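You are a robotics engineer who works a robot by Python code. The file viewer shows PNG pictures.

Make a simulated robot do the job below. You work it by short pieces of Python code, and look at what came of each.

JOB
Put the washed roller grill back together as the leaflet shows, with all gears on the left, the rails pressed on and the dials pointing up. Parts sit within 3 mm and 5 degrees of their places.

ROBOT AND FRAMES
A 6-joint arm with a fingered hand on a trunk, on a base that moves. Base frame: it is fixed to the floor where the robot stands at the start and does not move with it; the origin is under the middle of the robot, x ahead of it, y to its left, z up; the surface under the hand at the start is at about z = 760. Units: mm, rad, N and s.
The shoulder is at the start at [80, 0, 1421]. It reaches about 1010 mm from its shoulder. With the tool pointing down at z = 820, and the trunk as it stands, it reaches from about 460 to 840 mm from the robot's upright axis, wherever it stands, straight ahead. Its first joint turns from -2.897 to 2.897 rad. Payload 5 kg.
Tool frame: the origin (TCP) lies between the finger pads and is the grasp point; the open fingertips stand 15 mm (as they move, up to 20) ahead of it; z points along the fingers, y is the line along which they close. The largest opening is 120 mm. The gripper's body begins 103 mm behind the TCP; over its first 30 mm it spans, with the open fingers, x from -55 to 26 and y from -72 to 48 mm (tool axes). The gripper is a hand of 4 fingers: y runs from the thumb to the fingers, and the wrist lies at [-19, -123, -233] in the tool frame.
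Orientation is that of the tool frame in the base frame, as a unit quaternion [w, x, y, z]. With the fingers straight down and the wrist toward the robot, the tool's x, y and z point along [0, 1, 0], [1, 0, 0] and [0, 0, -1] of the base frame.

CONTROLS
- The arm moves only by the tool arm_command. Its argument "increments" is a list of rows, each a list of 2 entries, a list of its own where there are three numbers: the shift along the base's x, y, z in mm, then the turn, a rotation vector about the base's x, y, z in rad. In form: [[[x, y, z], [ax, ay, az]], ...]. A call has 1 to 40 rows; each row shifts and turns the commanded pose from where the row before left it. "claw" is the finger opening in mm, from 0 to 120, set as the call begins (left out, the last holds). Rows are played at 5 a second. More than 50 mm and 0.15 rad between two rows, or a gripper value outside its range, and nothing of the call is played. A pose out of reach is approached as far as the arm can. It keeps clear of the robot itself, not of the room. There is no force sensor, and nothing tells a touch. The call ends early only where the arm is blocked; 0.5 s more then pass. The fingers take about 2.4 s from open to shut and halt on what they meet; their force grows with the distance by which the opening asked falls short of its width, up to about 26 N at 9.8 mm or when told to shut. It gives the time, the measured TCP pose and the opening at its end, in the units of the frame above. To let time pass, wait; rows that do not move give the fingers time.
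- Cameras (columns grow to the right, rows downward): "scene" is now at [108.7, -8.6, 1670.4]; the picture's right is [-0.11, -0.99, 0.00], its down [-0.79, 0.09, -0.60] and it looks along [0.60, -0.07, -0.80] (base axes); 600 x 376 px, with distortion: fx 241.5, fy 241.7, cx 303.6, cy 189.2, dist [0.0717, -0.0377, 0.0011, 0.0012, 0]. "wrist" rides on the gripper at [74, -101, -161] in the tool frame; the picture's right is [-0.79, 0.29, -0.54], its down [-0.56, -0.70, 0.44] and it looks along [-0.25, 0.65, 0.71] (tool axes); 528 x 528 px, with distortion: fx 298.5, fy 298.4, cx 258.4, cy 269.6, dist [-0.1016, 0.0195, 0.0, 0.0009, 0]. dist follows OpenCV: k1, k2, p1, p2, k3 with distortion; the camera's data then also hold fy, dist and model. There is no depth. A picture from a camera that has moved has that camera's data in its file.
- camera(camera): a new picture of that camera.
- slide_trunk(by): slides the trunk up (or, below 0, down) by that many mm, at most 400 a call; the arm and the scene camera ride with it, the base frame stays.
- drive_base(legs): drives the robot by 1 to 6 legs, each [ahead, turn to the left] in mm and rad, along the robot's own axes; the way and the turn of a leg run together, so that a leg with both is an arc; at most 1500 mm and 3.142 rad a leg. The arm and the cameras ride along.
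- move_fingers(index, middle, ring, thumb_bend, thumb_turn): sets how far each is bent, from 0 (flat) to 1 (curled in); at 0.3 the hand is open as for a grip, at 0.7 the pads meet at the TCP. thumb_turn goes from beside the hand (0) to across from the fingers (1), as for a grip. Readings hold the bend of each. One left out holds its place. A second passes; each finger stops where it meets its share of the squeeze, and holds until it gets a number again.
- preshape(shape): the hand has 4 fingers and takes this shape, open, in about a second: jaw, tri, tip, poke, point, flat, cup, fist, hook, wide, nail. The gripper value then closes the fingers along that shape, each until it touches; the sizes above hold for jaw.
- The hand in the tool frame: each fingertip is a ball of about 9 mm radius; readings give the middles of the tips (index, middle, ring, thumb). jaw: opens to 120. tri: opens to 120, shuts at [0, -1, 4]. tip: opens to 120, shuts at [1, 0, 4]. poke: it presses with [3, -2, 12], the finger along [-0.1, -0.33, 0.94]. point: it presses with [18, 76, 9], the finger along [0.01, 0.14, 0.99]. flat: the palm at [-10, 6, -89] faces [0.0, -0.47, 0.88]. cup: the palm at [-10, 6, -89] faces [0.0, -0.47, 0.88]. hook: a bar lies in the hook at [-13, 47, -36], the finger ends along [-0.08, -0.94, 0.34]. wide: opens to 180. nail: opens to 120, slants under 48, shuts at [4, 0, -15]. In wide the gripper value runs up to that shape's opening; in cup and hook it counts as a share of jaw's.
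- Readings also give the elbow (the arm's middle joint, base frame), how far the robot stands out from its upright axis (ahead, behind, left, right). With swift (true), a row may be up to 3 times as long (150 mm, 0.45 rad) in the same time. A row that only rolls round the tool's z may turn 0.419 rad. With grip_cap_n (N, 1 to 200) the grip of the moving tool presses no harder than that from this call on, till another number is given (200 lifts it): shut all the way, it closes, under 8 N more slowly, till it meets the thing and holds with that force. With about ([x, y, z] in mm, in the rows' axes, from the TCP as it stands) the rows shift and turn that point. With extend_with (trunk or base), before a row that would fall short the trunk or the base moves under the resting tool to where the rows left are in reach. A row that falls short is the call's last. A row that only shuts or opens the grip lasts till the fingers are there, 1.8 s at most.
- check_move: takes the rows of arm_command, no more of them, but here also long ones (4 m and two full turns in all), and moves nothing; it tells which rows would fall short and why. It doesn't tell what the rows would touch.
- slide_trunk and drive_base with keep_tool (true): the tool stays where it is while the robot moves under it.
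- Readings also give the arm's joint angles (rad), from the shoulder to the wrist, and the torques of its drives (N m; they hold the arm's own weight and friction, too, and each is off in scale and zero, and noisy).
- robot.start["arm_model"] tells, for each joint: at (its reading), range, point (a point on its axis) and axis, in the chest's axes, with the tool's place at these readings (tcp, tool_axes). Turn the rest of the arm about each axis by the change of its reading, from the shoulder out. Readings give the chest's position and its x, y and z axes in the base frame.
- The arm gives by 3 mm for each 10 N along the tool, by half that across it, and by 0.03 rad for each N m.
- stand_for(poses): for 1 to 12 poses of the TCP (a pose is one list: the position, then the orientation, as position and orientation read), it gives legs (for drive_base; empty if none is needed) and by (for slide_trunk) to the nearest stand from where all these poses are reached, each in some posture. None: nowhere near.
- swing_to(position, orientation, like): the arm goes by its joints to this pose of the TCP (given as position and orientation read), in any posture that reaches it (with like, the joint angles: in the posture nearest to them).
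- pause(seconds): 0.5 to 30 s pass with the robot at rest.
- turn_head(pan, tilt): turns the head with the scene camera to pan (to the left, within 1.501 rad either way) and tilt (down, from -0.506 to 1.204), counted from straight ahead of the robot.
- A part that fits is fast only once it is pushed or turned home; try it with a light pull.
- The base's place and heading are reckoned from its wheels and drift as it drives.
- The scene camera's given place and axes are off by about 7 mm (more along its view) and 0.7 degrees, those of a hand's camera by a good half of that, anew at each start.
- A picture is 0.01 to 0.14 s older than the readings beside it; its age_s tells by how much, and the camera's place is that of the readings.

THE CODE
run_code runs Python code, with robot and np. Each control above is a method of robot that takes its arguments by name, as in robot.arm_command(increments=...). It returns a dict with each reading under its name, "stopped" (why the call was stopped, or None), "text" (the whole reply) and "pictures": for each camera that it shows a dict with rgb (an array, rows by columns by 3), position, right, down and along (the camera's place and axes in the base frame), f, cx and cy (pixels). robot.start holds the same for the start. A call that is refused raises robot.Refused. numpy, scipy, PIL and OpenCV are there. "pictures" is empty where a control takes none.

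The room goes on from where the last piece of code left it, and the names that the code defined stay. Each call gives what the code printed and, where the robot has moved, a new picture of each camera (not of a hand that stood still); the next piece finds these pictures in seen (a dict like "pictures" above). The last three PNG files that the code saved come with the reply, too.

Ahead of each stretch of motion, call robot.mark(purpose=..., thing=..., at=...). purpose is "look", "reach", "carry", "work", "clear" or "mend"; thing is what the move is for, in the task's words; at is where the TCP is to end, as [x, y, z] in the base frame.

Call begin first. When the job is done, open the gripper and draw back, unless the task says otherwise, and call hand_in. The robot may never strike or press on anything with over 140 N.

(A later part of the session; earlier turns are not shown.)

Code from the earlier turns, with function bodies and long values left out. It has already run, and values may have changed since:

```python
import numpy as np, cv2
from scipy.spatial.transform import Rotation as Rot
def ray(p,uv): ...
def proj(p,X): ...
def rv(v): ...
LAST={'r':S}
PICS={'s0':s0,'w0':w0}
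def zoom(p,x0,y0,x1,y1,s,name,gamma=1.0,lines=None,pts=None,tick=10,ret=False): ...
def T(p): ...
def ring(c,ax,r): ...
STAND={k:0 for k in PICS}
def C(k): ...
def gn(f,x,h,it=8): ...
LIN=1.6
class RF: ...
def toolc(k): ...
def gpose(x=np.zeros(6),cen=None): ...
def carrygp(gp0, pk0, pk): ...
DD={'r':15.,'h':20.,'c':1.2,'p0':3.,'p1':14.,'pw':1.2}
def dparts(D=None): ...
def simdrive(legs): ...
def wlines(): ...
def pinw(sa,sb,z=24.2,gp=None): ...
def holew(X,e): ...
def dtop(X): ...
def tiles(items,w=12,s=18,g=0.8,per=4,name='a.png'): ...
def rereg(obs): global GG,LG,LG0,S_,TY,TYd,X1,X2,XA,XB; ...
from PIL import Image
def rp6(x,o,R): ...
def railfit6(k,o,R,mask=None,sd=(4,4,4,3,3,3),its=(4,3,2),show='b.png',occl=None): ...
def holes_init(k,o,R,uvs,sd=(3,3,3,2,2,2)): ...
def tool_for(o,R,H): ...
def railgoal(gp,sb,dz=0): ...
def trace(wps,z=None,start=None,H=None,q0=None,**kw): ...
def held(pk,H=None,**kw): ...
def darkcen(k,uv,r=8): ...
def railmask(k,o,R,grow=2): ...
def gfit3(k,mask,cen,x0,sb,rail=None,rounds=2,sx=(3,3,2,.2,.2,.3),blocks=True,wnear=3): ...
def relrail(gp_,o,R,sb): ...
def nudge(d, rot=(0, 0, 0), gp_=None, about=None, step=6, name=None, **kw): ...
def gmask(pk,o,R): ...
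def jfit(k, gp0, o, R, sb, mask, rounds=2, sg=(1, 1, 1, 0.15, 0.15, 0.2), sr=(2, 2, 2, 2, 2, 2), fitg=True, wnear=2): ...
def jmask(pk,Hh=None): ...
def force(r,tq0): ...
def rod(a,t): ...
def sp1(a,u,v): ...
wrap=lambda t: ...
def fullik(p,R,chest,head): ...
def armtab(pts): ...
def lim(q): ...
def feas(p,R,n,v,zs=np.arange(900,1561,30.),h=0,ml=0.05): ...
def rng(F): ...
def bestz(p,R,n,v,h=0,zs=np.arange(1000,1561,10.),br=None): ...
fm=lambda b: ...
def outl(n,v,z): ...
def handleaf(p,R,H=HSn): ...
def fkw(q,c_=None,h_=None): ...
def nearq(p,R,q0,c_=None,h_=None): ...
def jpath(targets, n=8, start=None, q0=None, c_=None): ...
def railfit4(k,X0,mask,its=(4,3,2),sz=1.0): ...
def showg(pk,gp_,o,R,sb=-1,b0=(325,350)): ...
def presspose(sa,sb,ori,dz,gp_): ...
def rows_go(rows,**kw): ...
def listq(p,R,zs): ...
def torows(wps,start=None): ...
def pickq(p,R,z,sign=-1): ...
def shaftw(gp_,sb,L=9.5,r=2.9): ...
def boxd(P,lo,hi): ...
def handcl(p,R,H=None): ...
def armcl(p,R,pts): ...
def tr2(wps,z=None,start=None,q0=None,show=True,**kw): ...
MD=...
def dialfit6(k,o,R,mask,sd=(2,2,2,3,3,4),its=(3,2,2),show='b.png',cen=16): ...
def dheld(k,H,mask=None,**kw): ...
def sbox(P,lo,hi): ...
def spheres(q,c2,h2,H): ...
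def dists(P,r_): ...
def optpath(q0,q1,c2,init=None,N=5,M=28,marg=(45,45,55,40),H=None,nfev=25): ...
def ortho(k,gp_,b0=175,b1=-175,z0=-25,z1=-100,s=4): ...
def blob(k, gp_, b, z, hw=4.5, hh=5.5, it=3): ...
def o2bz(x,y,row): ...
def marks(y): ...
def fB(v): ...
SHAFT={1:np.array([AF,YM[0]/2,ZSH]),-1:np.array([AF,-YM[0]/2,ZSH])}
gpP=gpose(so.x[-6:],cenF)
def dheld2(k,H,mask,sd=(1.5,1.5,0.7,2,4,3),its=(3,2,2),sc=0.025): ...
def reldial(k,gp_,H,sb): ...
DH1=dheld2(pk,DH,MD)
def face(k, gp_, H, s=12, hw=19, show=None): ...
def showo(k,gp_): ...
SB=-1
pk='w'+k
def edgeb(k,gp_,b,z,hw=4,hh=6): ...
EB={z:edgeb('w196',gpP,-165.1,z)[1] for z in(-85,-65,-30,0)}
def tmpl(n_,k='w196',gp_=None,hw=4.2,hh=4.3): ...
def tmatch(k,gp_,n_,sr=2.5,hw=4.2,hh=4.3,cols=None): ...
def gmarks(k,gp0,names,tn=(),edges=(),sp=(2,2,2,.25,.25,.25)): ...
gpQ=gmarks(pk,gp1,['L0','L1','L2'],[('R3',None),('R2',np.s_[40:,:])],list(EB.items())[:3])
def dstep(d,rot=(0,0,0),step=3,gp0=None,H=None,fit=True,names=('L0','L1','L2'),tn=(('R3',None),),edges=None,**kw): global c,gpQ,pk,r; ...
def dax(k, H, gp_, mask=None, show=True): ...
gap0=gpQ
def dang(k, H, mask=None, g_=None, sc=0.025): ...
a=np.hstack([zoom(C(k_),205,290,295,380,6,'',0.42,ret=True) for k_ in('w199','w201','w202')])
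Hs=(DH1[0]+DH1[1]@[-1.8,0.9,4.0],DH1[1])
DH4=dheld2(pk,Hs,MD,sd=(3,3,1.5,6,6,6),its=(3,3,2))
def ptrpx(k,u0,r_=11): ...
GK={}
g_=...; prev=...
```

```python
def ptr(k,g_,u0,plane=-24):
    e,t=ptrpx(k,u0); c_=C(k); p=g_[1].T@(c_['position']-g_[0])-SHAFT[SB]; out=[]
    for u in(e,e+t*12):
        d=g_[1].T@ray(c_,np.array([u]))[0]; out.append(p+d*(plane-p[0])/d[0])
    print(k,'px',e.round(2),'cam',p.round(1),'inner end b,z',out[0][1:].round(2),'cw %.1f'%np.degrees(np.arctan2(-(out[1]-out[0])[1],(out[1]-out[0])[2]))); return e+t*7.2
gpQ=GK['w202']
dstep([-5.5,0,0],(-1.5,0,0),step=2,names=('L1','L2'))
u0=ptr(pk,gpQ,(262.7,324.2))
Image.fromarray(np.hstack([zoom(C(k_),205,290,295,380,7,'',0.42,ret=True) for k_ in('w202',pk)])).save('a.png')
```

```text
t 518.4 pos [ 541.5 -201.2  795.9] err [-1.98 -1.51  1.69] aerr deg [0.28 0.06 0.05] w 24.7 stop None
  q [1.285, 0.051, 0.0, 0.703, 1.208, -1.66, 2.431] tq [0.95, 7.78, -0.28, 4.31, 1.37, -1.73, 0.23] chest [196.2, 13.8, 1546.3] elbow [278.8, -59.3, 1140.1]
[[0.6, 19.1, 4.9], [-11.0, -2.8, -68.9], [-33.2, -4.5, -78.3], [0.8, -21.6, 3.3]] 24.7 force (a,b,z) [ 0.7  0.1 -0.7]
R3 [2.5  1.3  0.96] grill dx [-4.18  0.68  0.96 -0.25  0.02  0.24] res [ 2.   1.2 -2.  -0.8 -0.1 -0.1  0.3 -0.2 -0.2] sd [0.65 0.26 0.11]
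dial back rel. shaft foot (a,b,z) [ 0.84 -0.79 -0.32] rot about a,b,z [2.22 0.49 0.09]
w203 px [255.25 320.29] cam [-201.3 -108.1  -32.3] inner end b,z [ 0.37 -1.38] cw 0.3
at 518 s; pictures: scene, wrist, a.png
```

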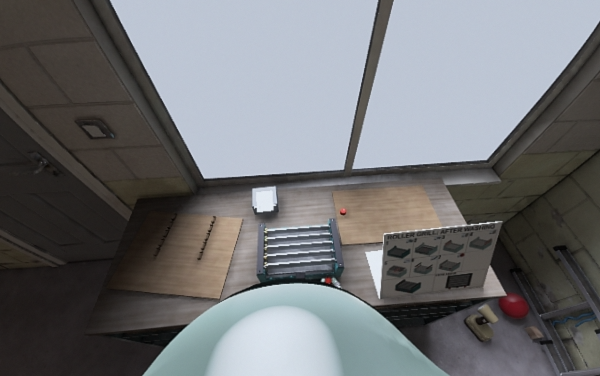

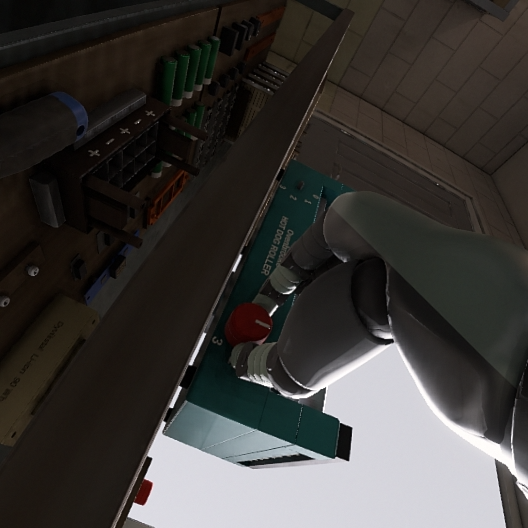

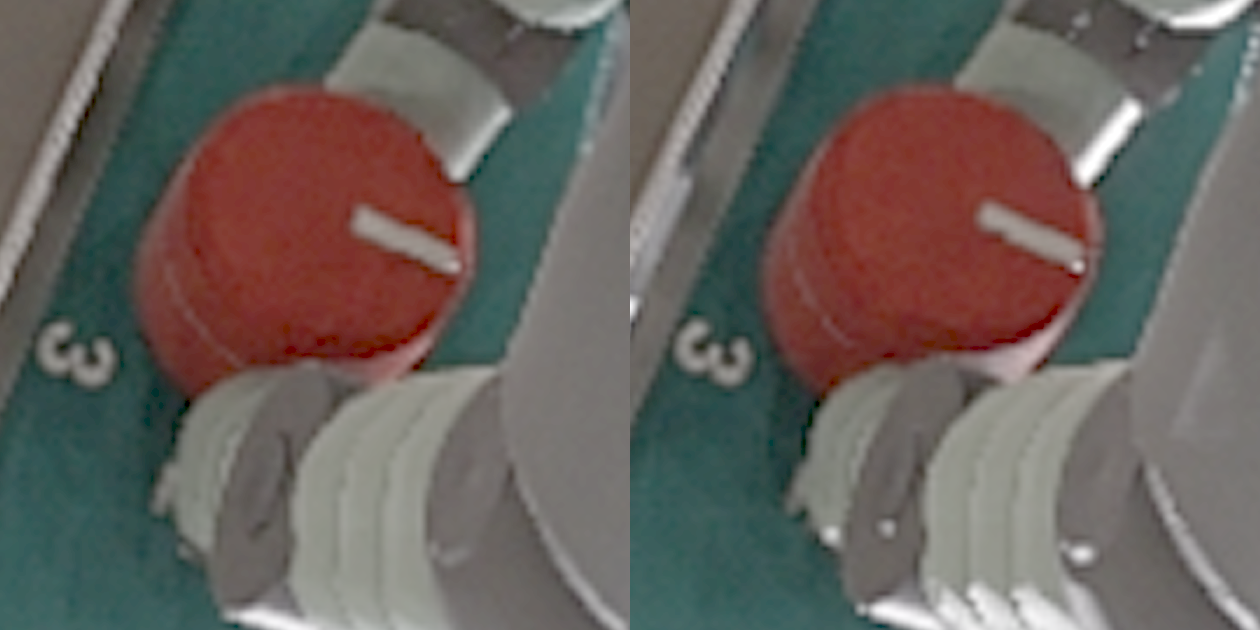

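```python
GK['w203']=gpQ=gmarks('w203',gpQ,('L1','L2'),(('R3',None),),list(EB.items())[:3],sp=(4,2,2,.25,.25,.25))
def dfree(k,H,mask=None,sd=(3,3,4,5,5,6),sc=0.025,dims=False):
    mask=MD if mask is None else mask; c=C(k); pt,Rt=toolc(k); o,R=pt+Rt@H[0],Rt@H[1]; u=proj(c,np.vstack([ring(o,R[:,2],15),ring(o+R[:,2]*21,R[:,2],15)])); F=RF(c,[*(u.min(0)-7),*(u.max(0)+8)],mask,ss=5,sig=2)
    v=o+R[:,2]*16-c['position']; v/=np.linalg.norm(v); e1=np.cross(v,R[:,1]); e1/=np.linalg.norm(e1); B=np.c_[e1,np.cross(v,e1),v]
    def ps(x): R2=R@rv(np.radians(x[3:])); return o+R[:,2]*16+B@x[:3]-R2[:,2]*16,R2
    g=lambda x:[(*ps(x),dparts(),0)]; sd=np.array(sd,float); h=np.array([.2,.2,1.2,1,1,1.5]); x=np.zeros(6); f=lambda x:np.r_[F.res(g(x),sc=sc)*0.3,x/sd]
    for r_ in(3,2,2): F.band(g(x),r=r_); x,cs=gn(f,x,h,4)
    o2,R2=ps(x); return (Rt.T@(o2-pt),Rt.T@R2),x
HH={}
for k_,H in(('w198',DH1),('w199',DH1),('w200',DH1),('w201',DH1),('w202',DH4),('w203',DH4)):
    HH[k_],x=dfree(k_,H); print(k_,x.round(1),'grip pt in tool',(HH[k_][0]+HH[k_][1][:,2]*16).round(1),end=' '); reldial(k_,GK[k_],HH[k_],-1)
```

```text
R3 [0.   0.1  0.96] grill dx [ 0.15  0.07  0.13  0.05 -0.03  0.05] res [ 0.3  0.4 -0.4 -0.4  0.1 -0.1  0.1 -0.2  0.2] sd [0.67 0.27 0.11]
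w198 [ 0.1 -0.1 -2.1  2.4  0.5  0.2] grip pt in tool [3.3 1.7 4. ] dial back rel. shaft foot (a,b,z) [-12.36  -0.99   0.13] rot about a,b,z [0.17 0.94 2.62]
w199 [ 0.1 -0.1 -2.1  1.6 -0.1 -0.7] grip pt in tool [3.3 1.7 4. ] dial back rel. shaft foot (a,b,z) [-6.9  -0.3  -0.11] rot about a,b,z [1.05 0.38 1.76]
w200 [ 0.4 -0.9 -2.8  2.6  0.7  2.9] grip pt in tool [3.4 2.  2.9] dial back rel. shaft foot (a,b,z) [-4.96 -0.22 -0.38] rot about a,b,z [-2.55  1.18  2.84]
w201 [-0.2 -0.9 -4.4  4.3  0.1  3.8] grip pt in tool [4.4 1.3 1.9] dial back rel. shaft foot (a,b,z) [-5.48 -0.42 -0.36] rot about a,b,z [-1.01  0.55  4.53]
w202 [-0.1 -0.  -1.9 -0.4  0.  -0.5] grip pt in tool [ 7.7  0.7 -1.6] dial back rel. shaft foot (a,b,z) [-6.17 -2.27 -1.99] rot about a,b,z [ 2.52 -1.88 -0.58]
w203 [-0.6 -0.3 -0.6 -1.  -0.4 -1.7] grip pt in tool [ 7.9  1.7 -0.5] dial back rel. shaft foot (a,b,z) [-6.64 -2.25 -3.32] rot about a,b,z [ 2.43 -2.26 -1.46]
at 518 s; pictures: none, as the robot has not moved
```

```python
import inspect
print([k for k in PICS.keys()][-80:])
print(HH.keys())
print(DD, DH1)
c=C('w203')
Image.fromarray(cv2.resize(c['rgb'],None,fx=2,fy=2,interpolation=cv2.INTER_CUBIC)).save('a.png')
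zoom(c,190,270,320,400,8,'b.png',0.45,lines=shaftw(gpQ,SB))
```

```text
['w164', 's164', 'w165', 's165', 'w166', 's166', 'w167', 's167', 'w168', 's168', 'w169', 's169', 'w170', 's170', 'w171', 's171', 'w172', 's172', 'w173', 's173', 'w174', 's174', 'w175', 's175', 'w176', 's176', 'w177', 's177', 'w178', 's178', 'w179', 's179', 'w180', 's180', 'w181', 's181', 'w182', 's182', 'w183', 's183', 'w184', 's184', 'w185', 's185', 'w186', 's186', 'w187', 's187', 'w188', 's188', 'w189', 's189', 'w190', 's190', 'w191', 's191', 'w192', 's192', 'w193', 's193', 'w194', 's194', 'w195', 's195', 'w196', 's196', 'w197', 's197', 'w198', 's198', 'w199', 's199', 'w200', 's200', 'w201', 's201', 'w202', 's202', 'w203', 's203']
dict_keys(['w198', 'w199', 'w200', 'w201', 'w202', 'w203'])
{'r': 14.85, 'h': 20.8, 'c': 1.9, 'p0': 2.0, 'p1': 12.6, 'pw': 1.3} (array([-0.94,  2.71, 21.35]), array([[-0.97, -0.03,  0.22],
       [-0.03,  1.  , -0.  ],
       [-0.22, -0.01, -0.97]]))
at 518 s; pictures: a.png, b.png
```

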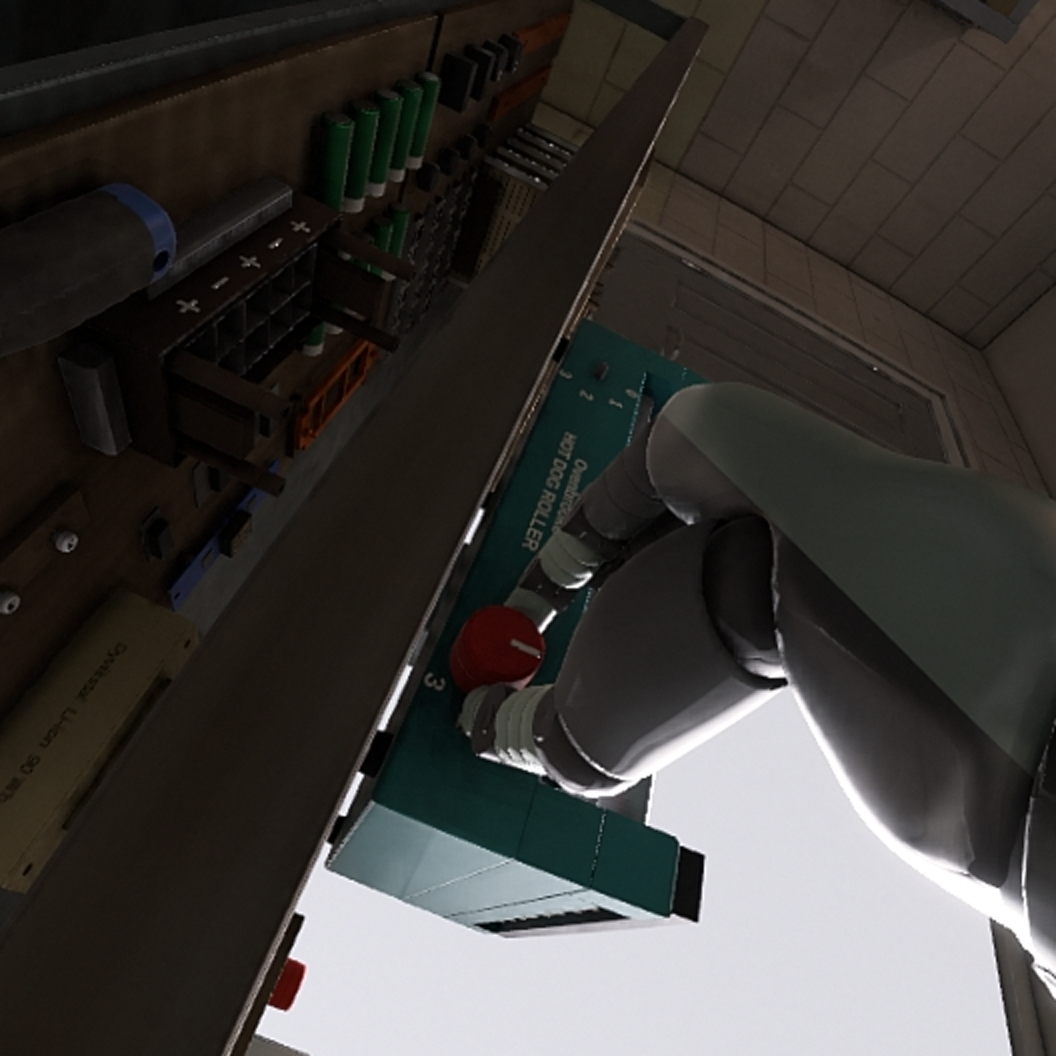

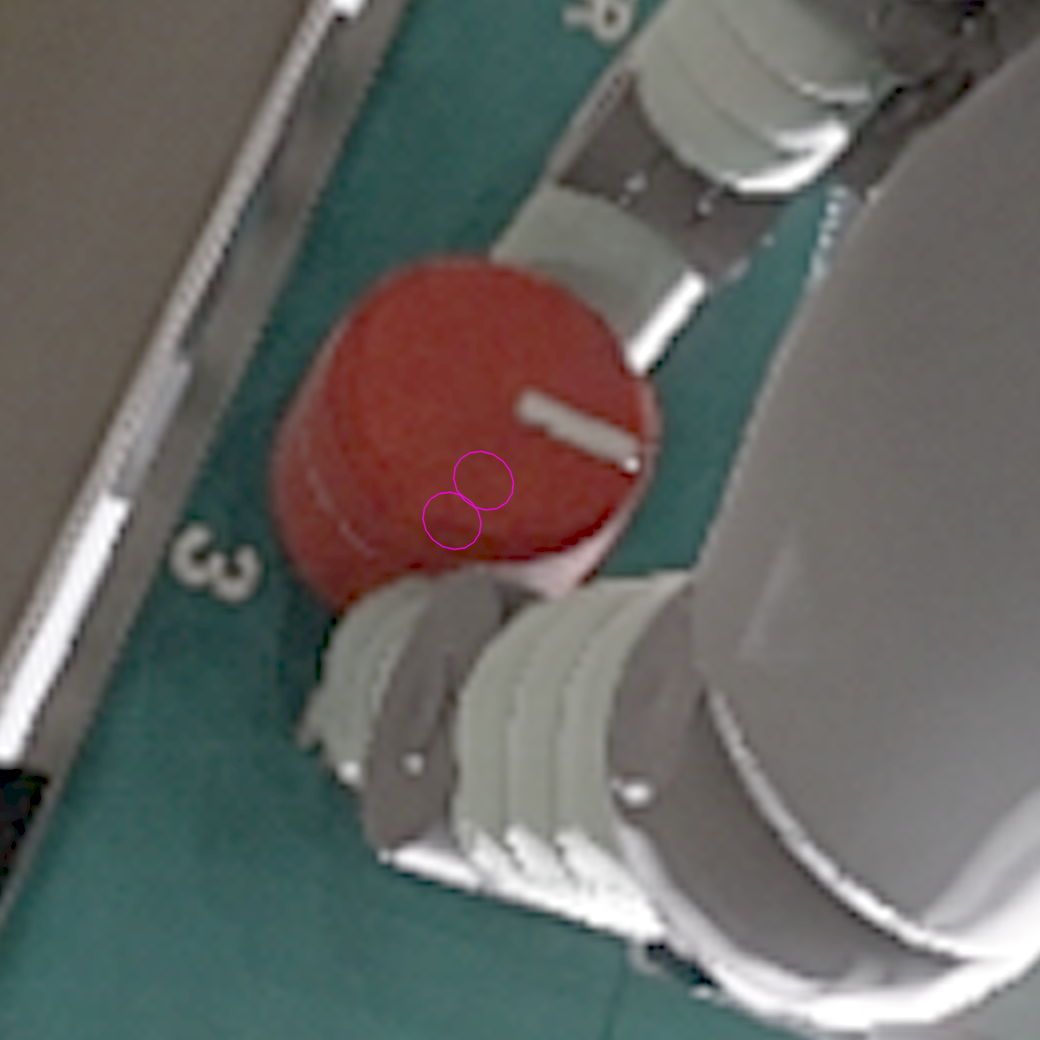

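```python
ks=['w195','w196','w197','w198','w199','w200','w201','w202','w203']
print(GK.keys())
ims=[]
for k in ks:
    c=C(k); g=GK.get(k)
    im=zoom(c,205,285,295,375,5,'',0.45,lines=shaftw(g,SB) if g is not None else None,ret=True); cv2.putText(im,k,(5,20),0,0.7,(255,255,255),2); ims.append(im)
Image.fromarray(np.vstack([np.hstack(ims[i*3:i*3+3]) for i in range(3)])).save('a.png')
c=C('s203'); Image.fromarray(cv2.resize(c['rgb'],None,fx=2,fy=2,interpolation=cv2.INTER_CUBIC)).save('b.png')
```

```text
dict_keys(['w196', 'w197', 'w198', 'w199', 'w200', 'w201', 'w202', 'w203'])
at 518 s; pictures: a.png, b.png
```

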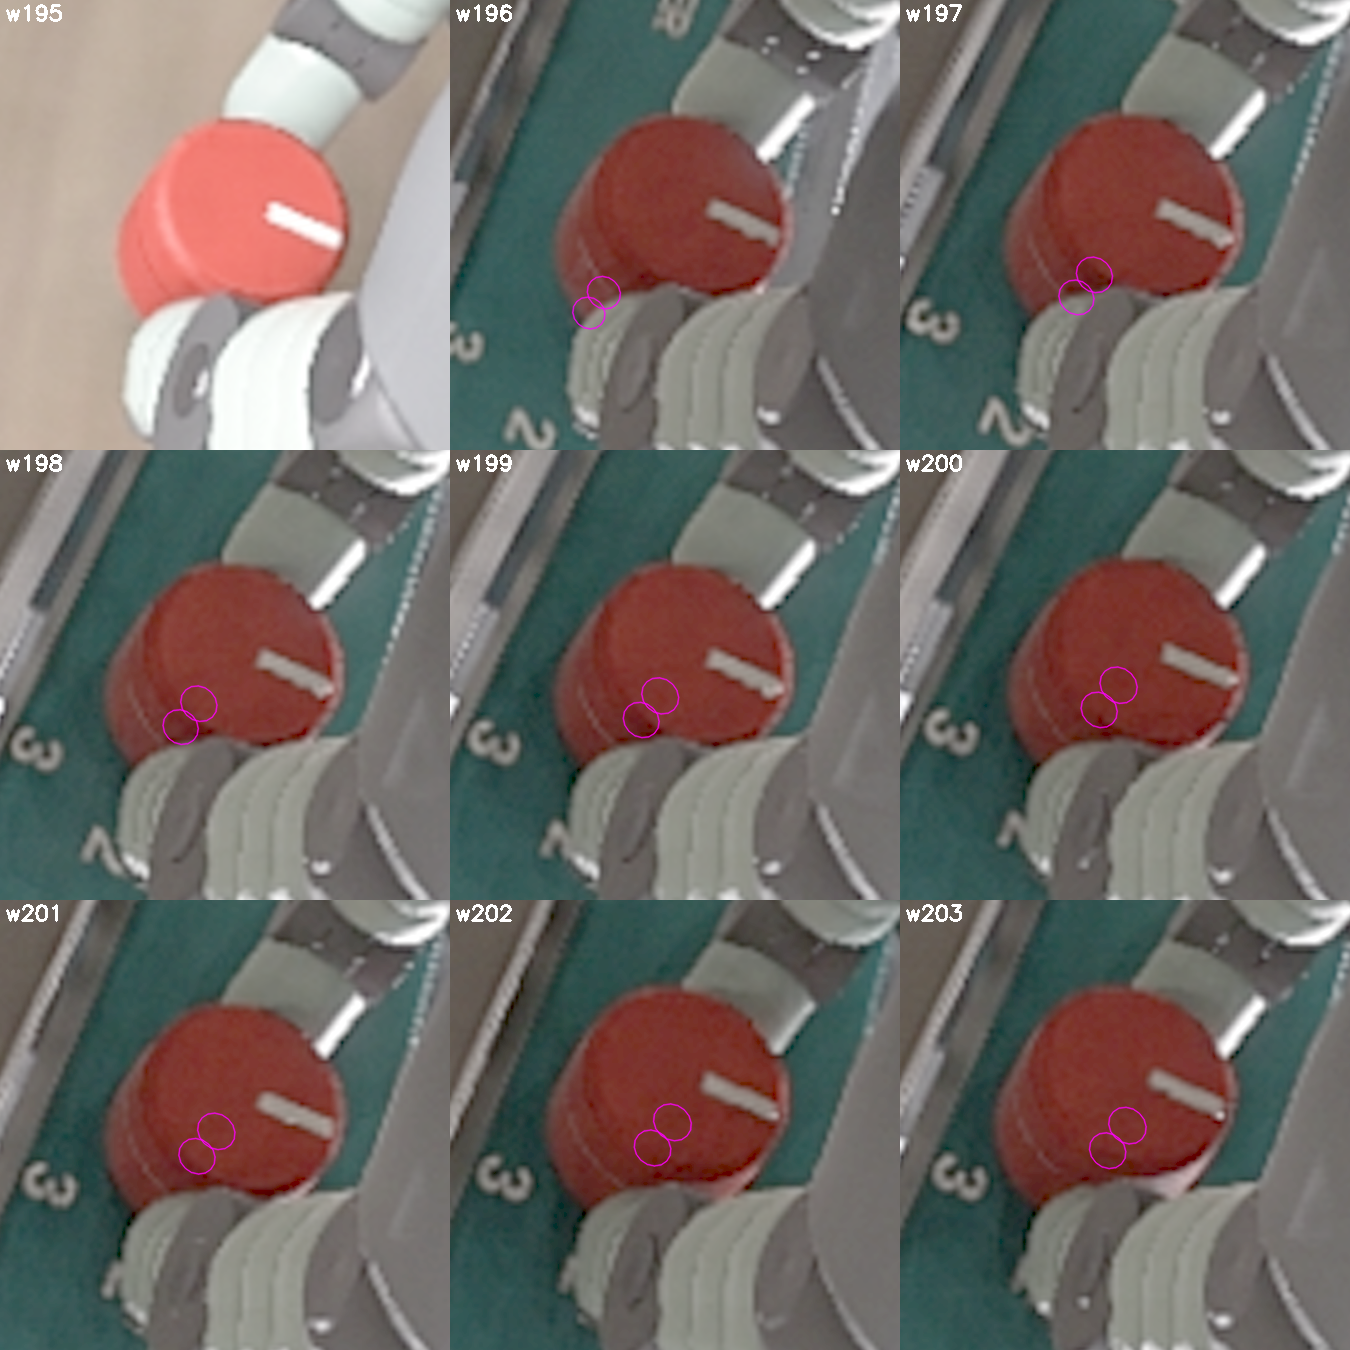

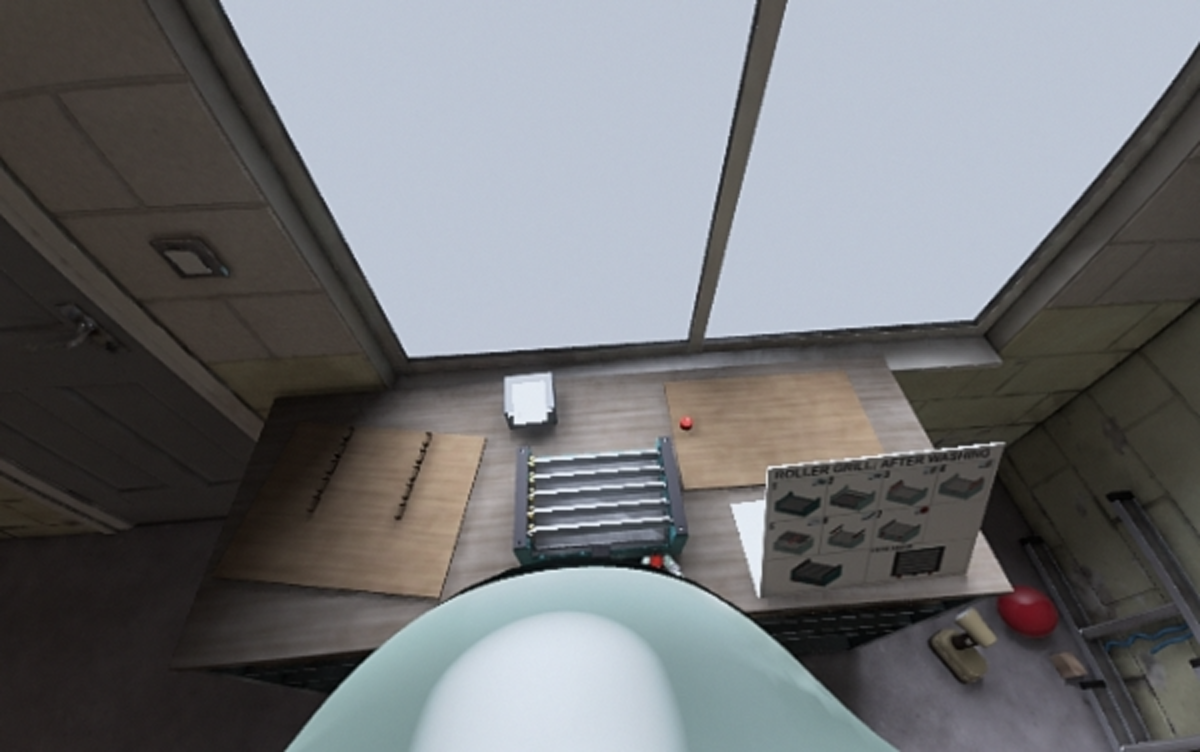

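```python
g=gpose(); L=[]
for k in PICS:
    if k[0]!='w': continue
    try: c=C(k)
    except Exception as e: continue
    gg=GK.get(k,g)
    for sb in(1,-1):
        o=gg[0]+gg[1]@SHAFT[sb]; v=gg[1].T@(c['position']-o); 
        if v[0]>-5: continue
        d=o-c['position']
        if d@c['along']<0.6*np.linalg.norm(d): continue
        u=proj(c,o[None])[0]
        if not(8<u[0]<520 and 8<u[1]<520): continue
        L.append((np.linalg.norm(v),k,sb,v.round(0),u.round(0)))
L.sort(key=lambda t:t[0])
for l in L[:50]: print(round(l[0]),l[1:],STAND.get(l[1]))
```

```text
205 ('w138', 1, array([-110.,  -25.,  171.]), array([  9., 414.])) 4
226 ('w143', 1, array([-146.,  -28.,  171.]), array([ 47., 367.])) 4
227 ('w31', -1, array([-40.,   0., 223.]), array([183., 502.])) 3
227 ('w142', 1, array([-144.,  -26.,  173.]), array([ 48., 371.])) 4
228 ('w30', -1, array([-42.,  -1., 224.]), array([186., 502.])) 3
229 ('w28', -1, array([-53.,  -1., 223.]), array([200., 507.])) 3
229 ('w202', -1, array([-200., -108.,  -34.]), array([245., 334.])) 7
230 ('w29', -1, array([-53.,  -1., 224.]), array([199., 508.])) 3
231 ('w203', -1, array([-202., -108.,  -32.]), array([246., 335.])) 7
232 ('w201', -1, array([-203., -108.,  -32.]), array([244., 336.])) 7
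233 ('w200', -1, array([-204., -109.,  -29.]), array([245., 337.])) 7
235 ('w199', -1, array([-207., -109.,  -28.]), array([243., 339.])) 7
239 ('w141', 1, array([-142.,  -28.,  190.]), array([ 30., 384.])) 4
241 ('w198', -1, array([-212., -109.,  -28.]), array([241., 340.])) 7
242 ('w197', -1, array([-215., -107.,  -30.]), array([240., 344.])) 7
267 ('w196', -1, array([-240., -113.,  -32.]), array([233., 347.])) 7
290 ('w143', -1, array([-146.,  183.,  171.]), array([305., 485.])) 4
291 ('w142', -1, array([-144.,  185.,  173.]), array([306., 489.])) 4
298 ('w163', -1, array([ -5.,  99., 281.]), array([158., 429.])) 5
300 ('w141', -1, array([-142.,  183.,  190.]), array([283., 503.])) 4
310 ('w31', 1, array([ -40., -211.,  223.]), array([278., 268.])) 3
311 ('w30', 1, array([ -42., -212.,  224.]), array([279., 268.])) 3
312 ('w28', 1, array([ -53., -212.,  223.]), array([287., 272.])) 3
313 ('w29', 1, array([ -53., -212.,  224.]), array([287., 273.])) 3
377 ('w202', 1, array([-200., -319.,  -34.]), array([294., 186.])) 7
379 ('w203', 1, array([-202., -319.,  -32.]), array([299., 188.])) 7
379 ('w201', 1, array([-203., -319.,  -32.]), array([295., 188.])) 7
380 ('w200', 1, array([-204., -320.,  -29.]), array([302., 192.])) 7
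381 ('w27', 1, array([-268., -213.,  167.]), array([307., 330.])) 3
382 ('w199', 1, array([-207., -319.,  -28.]), array([301., 194.])) 7
385 ('w197', 1, array([-215., -318.,  -30.]), array([297., 199.])) 7
385 ('w198', 1, array([-212., -320.,  -28.]), array([299., 197.])) 7
390 ('w32', -1, array([-166.,  102.,  338.]), array([239., 485.])) 3
392 ('w32', 1, array([-166., -109.,  338.]), array([194., 306.])) 3
398 ('w26', -1, array([-269.,   -7.,  293.]), array([159., 496.])) 3
404 ('w25', -1, array([-191.,  -10.,  356.]), array([ 76., 455.])) 3
404 ('w196', 1, array([-240., -324.,  -32.]), array([281., 207.])) 7
418 ('w24', -1, array([-218.,   -9.,  356.]), array([ 95., 467.])) 3
421 ('w1', -1, array([-164.,  -18.,  387.]), array([150., 322.])) 0
449 ('w0', 1, array([-57., 192., 401.]), array([215., 498.])) 0
454 ('w26', 1, array([-269., -218.,  293.]), array([229., 337.])) 3
460 ('w25', 1, array([-191., -220.,  356.]), array([171., 309.])) 3
472 ('w24', 1, array([-218., -220.,  356.]), array([182., 321.])) 3
479 ('w1', 1, array([-164., -229.,  387.]), array([ 38., 209.])) 0
481 ('w23', -1, array([-259.,    2.,  405.]), array([105., 465.])) 3
524 ('w23', 1, array([-259., -209.,  405.]), array([175., 331.])) 3
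644 ('w87', 1, array([ -7., 620., 174.]), array([503., 344.])) 4
644 ('w86', 1, array([ -7., 620., 174.]), array([503., 343.])) 4
658 ('w85', 1, array([ -7., 620., 219.]), array([475., 350.])) 4
860 ('w85', -1, array([ -7., 831., 219.]), array([509., 342.])) 4
at 518 s; pictures: none, as the robot has not moved
```

```python
sel=[('w138',1),('w143',1),('w31',-1),('w28',-1),('w143',-1),('w141',-1),('w27',1),('w203',1),('w196',1),('w28',1),('w200',1),('w26',-1)]
ims=[]
for k,sb in sel:
    c=C(k); gg=GK.get(k,g); o=gg[0]+gg[1]@(SHAFT[sb]+[-4,0,0]); u=proj(c,o[None])[0]
    im=zoom(c,u[0]-15,u[1]-15,u[0]+15.01,u[1]+15.01,11,'',0.5,ret=True)[:330,:330].copy(); cv2.putText(im,k+' %d'%sb,(5,20),0,0.7,(255,255,255),2); ims.append(im)
Image.fromarray(np.vstack([np.hstack(ims[i*4:i*4+4]) for i in range(3)])).save('a.png')
```

```text
at 518 s; pictures: a.png
```

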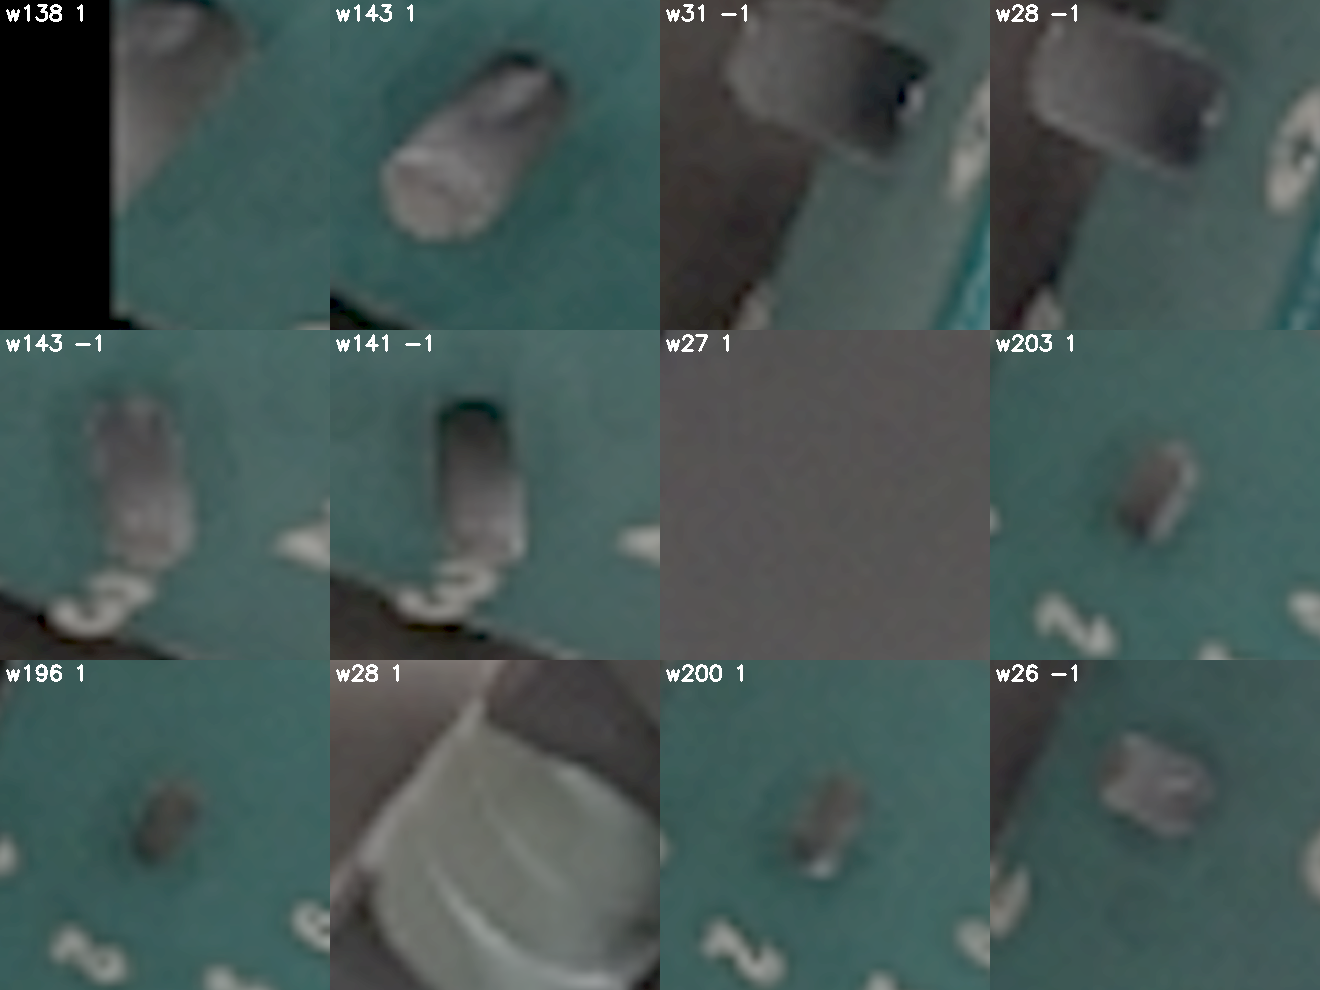

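```python
def orth2(k,gp_,a,b0=25,b1=-25,z0=25,z1=-25,s=8,sb=-1):
    c=C(k); bb,zz=np.meshgrid(np.arange(b0,b1,-1/s),np.arange(z0,z1,-1/s)); P=gp_[0]+(SHAFT[sb]+np.c_[np.full(bb.size,a),bb.ravel(),zz.ravel()])@gp_[1].T; u=proj(c,P).astype(np.float32)
    im=cv2.remap(c['rgb'],u[:,0].reshape(bb.shape),u[:,1].reshape(bb.shape),cv2.INTER_CUBIC); im=(255*(im/255.)**0.45).astype(np.uint8).copy()
    cv2.circle(im,(b0*s,z0*s),int(DD['r']*s),(0,255,255),1); cv2.drawMarker(im,(b0*s,z0*s),(0,255,255),cv2.MARKER_CROSS,15,1); cv2.putText(im,'%s a=%g'%(k,a),(5,20),0,0.6,(255,255,255),2); return im
rows=[]
for a in(-5,-24):
    rows.append(np.hstack([orth2(k,GK[k],a,s=6) for k in['w199','w200','w201','w202','w203']]))
Image.fromarray(np.vstack(rows)).save('a.png')
g=gpose()
for k in GK:
    o=GK[k][0]+GK[k][1]@SHAFT[-1]; o0=g[0]+g[1]@SHAFT[-1]; print(k,(g[1].T@(o-o0)).round(2),np.degrees(g[1].T@Rot.from_matrix(GK[k][1]@g[1].T).as_rotvec()).round(2))
r=LAST['r']; print(r['fingertips'],r['width'],r['bend'])
zoom(C('w195'),215,295,290,365,14,'b.png',1.3)
```

```text
w196 [-0.51  3.32  1.17] [ 0.06  0.02 -0.23]
w197 [-2.    3.26  3.05] [ 0.1  -0.22 -0.22]
w198 [-0.66  1.97  2.33] [ 0.05 -0.18 -0.35]
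w199 [-0.87  2.3   1.42] [-0.06 -0.14 -0.5 ]
w200 [-0.28  3.24  2.24] [ 0.01 -0.18 -0.3 ]
w201 [0.35 3.95 0.93] [ 0.08 -0.12 -0.3 ]
w202 [-1.39  3.27  1.17] [ 0.05 -0.09 -0.21]
w203 [-0.57  2.61  1.45] [ 0.03 -0.12 -0.2 ]
[[0.6, 19.1, 4.9], [-11.0, -2.8, -68.9], [-33.2, -4.5, -78.3], [0.8, -21.6, 3.3]] 24.7 [0.63, 1.0, 1.0, 0.62, 1.0]
at 518 s; pictures: a.png, b.png
```

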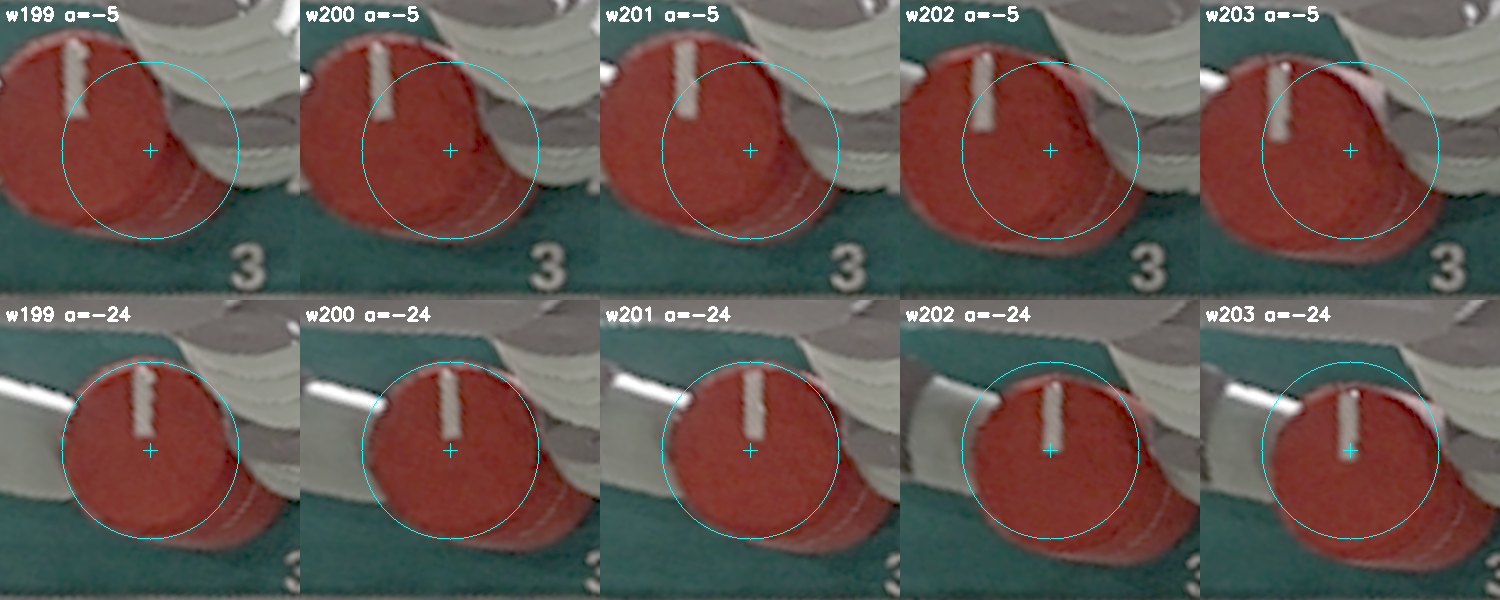

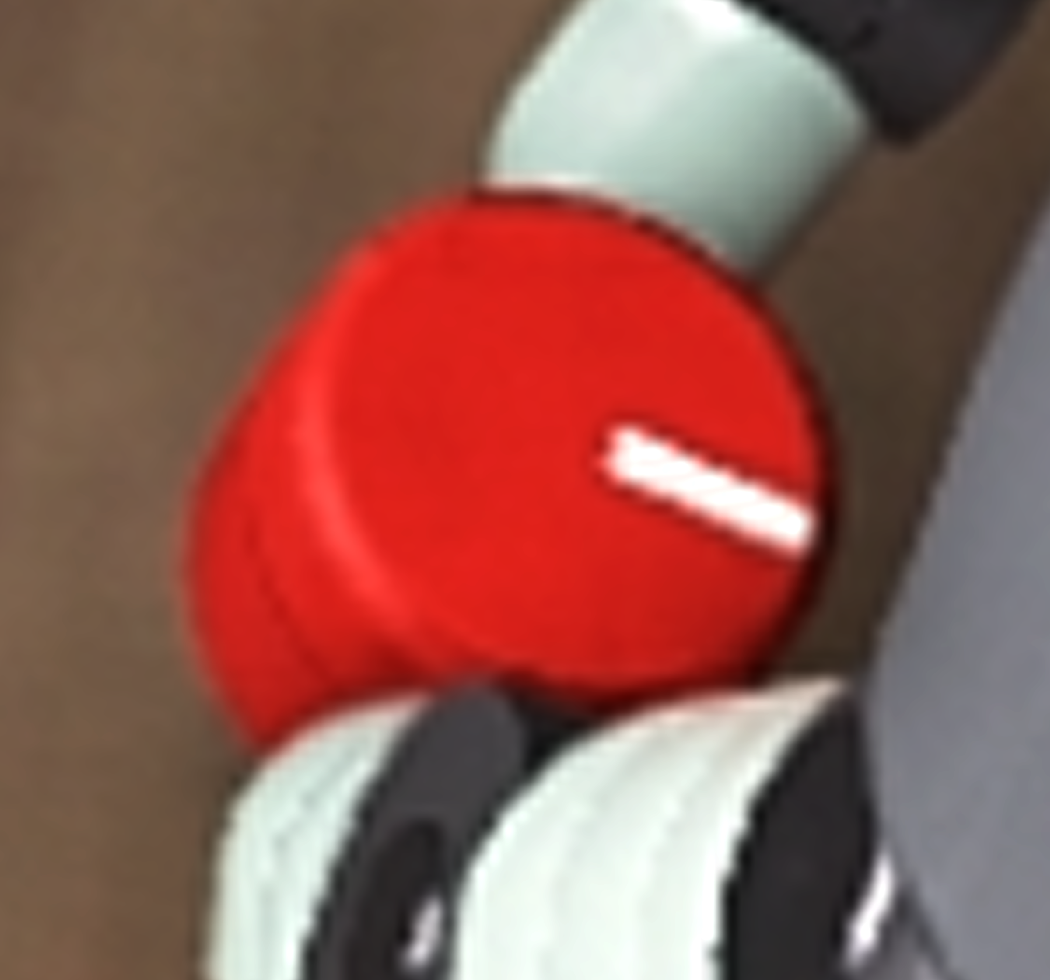

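```python
print(PICS['w198'].keys())
for k in HH: 
    H=HH[k]; print(k,'back',H[0].round(2),'face',(H[0]+H[1][:,2]*20.8).round(2),'axis',H[1][:,2].round(3)); reldial(k,GK[k],H,SB)
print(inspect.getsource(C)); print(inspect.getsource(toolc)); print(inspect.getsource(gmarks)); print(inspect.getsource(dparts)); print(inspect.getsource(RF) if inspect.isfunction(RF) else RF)
```

```text
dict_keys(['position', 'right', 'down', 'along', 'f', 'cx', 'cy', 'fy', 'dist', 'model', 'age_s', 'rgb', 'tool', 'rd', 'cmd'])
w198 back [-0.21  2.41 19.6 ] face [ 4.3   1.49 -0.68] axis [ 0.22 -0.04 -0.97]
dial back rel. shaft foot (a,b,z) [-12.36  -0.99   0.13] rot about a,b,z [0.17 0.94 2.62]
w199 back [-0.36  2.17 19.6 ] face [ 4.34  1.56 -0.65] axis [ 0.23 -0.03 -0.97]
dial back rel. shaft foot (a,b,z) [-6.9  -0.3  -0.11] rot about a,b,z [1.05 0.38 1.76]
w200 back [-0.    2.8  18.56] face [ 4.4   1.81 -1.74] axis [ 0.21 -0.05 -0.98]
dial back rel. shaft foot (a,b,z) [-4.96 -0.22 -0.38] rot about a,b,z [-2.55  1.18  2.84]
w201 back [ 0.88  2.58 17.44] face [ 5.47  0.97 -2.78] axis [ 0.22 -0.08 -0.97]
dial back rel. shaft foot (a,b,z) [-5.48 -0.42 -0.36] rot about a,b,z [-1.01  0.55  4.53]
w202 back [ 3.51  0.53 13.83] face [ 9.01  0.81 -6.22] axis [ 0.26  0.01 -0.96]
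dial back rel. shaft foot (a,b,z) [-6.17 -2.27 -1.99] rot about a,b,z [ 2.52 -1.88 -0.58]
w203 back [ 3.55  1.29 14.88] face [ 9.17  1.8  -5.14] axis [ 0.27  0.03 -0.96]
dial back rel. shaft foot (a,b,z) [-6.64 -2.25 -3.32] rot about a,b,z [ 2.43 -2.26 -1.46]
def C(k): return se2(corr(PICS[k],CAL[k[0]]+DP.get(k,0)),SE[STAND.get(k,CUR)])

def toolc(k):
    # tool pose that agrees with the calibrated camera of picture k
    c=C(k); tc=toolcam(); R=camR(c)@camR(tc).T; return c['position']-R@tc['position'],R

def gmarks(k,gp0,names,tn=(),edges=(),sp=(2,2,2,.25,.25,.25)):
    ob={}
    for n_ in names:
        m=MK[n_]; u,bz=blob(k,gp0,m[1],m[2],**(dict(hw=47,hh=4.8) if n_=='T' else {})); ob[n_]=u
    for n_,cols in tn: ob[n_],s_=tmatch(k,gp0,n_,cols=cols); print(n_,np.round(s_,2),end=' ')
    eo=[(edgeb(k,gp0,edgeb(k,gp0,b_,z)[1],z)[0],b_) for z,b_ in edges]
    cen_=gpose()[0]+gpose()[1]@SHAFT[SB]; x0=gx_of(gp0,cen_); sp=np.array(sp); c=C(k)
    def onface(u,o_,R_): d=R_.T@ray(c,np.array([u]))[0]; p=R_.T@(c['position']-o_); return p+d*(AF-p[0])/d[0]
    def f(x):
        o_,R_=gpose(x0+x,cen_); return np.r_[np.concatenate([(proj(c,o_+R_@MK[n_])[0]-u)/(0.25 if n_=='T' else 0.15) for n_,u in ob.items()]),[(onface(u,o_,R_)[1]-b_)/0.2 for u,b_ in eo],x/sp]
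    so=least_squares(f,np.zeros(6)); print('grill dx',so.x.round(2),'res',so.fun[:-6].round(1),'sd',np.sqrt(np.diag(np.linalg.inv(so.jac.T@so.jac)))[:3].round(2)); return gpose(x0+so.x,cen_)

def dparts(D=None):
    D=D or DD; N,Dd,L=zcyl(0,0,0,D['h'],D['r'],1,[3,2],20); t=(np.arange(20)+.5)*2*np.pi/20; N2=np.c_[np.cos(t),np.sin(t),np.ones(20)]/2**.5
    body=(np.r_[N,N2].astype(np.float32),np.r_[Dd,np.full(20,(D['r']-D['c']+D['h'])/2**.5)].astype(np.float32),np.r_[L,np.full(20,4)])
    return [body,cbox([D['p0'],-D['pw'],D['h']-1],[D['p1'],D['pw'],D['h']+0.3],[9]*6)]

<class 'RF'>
at 518 s; pictures: none, as the robot has not moved
```

```python
for k in range(190,204):
    rd=PICS['w%d'%k]['rd']; 
    try: ft=np.array(rd['fingertips']); print(k,ft[0],ft[3],'mid',(ft[0]+ft[3])/2,rd['width'])
    except Exception as e: print(k,type(rd),list(rd.keys()) if hasattr(rd,'keys') else rd); break
ims=[]
for k in['s196','s198','s200','s203']:
    c=C(k); ims.append(zoom(c,305,255,355,295,14,'',0.6,ret=True))
Image.fromarray(np.vstack([np.hstack(ims[:2]),np.hstack(ims[2:])])).save('a.png')
```

```text
190 [  2.7  26.3 -14. ] [  3.5 -27.9 -16.7] mid [  3.1   -0.8  -15.35] 36.2
191 [ 0.4 68.   3.1] [ -0.1 -69.7   2. ] mid [ 0.15 -0.85  2.55] 109.0
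192 [ 0.2 29.9  4.3] [  0.2 -32.4   4.2] mid [ 0.2  -1.25  4.25] 43.5
193 [ 0.2 29.9  4.3] [  0.2 -32.4   4.2] mid [ 0.2  -1.25  4.25] 43.5
194 [ 1.8 20.5  5.1] [ -1.  -22.9   3.3] mid [ 0.4 -1.2  4.2] 25.2
195 [ 1.8 20.5  5.1] [ -1.  -22.9   3.3] mid [ 0.4 -1.2  4.2] 24.3
196 [ 1.8 20.5  5.1] [  1.5 -23.4   4. ] mid [ 1.65 -1.45  4.55] 22.1
197 [ 1.8 20.5  5.1] [  1.5 -23.4   4. ] mid [ 1.65 -1.45  4.55] 24.5
198 [ 1.8 20.5  5.1] [  1.5 -23.4   4. ] mid [ 1.65 -1.45  4.55] 24.5
199 [ 1.8 20.5  5.1] [  1.5 -23.4   4. ] mid [ 1.65 -1.45  4.55] 24.5
200 [ 1.2 19.9  4.7] [  1.6 -23.3   2.6] mid [ 1.4  -1.7   3.65] 25.7
201 [ 2.5 19.4  3.9] [  1.6 -23.3   2.6] mid [ 2.05 -1.95  3.25] 26.1
202 [ 2.5 19.4  3.9] [  0.8 -21.6   3.3] mid [ 1.65 -1.1   3.6 ] 26.0
203 [ 0.6 19.1  4.9] [  0.8 -21.6   3.3] mid [ 0.7  -1.25  4.1 ] 24.7
at 518 s; pictures: a.png
```

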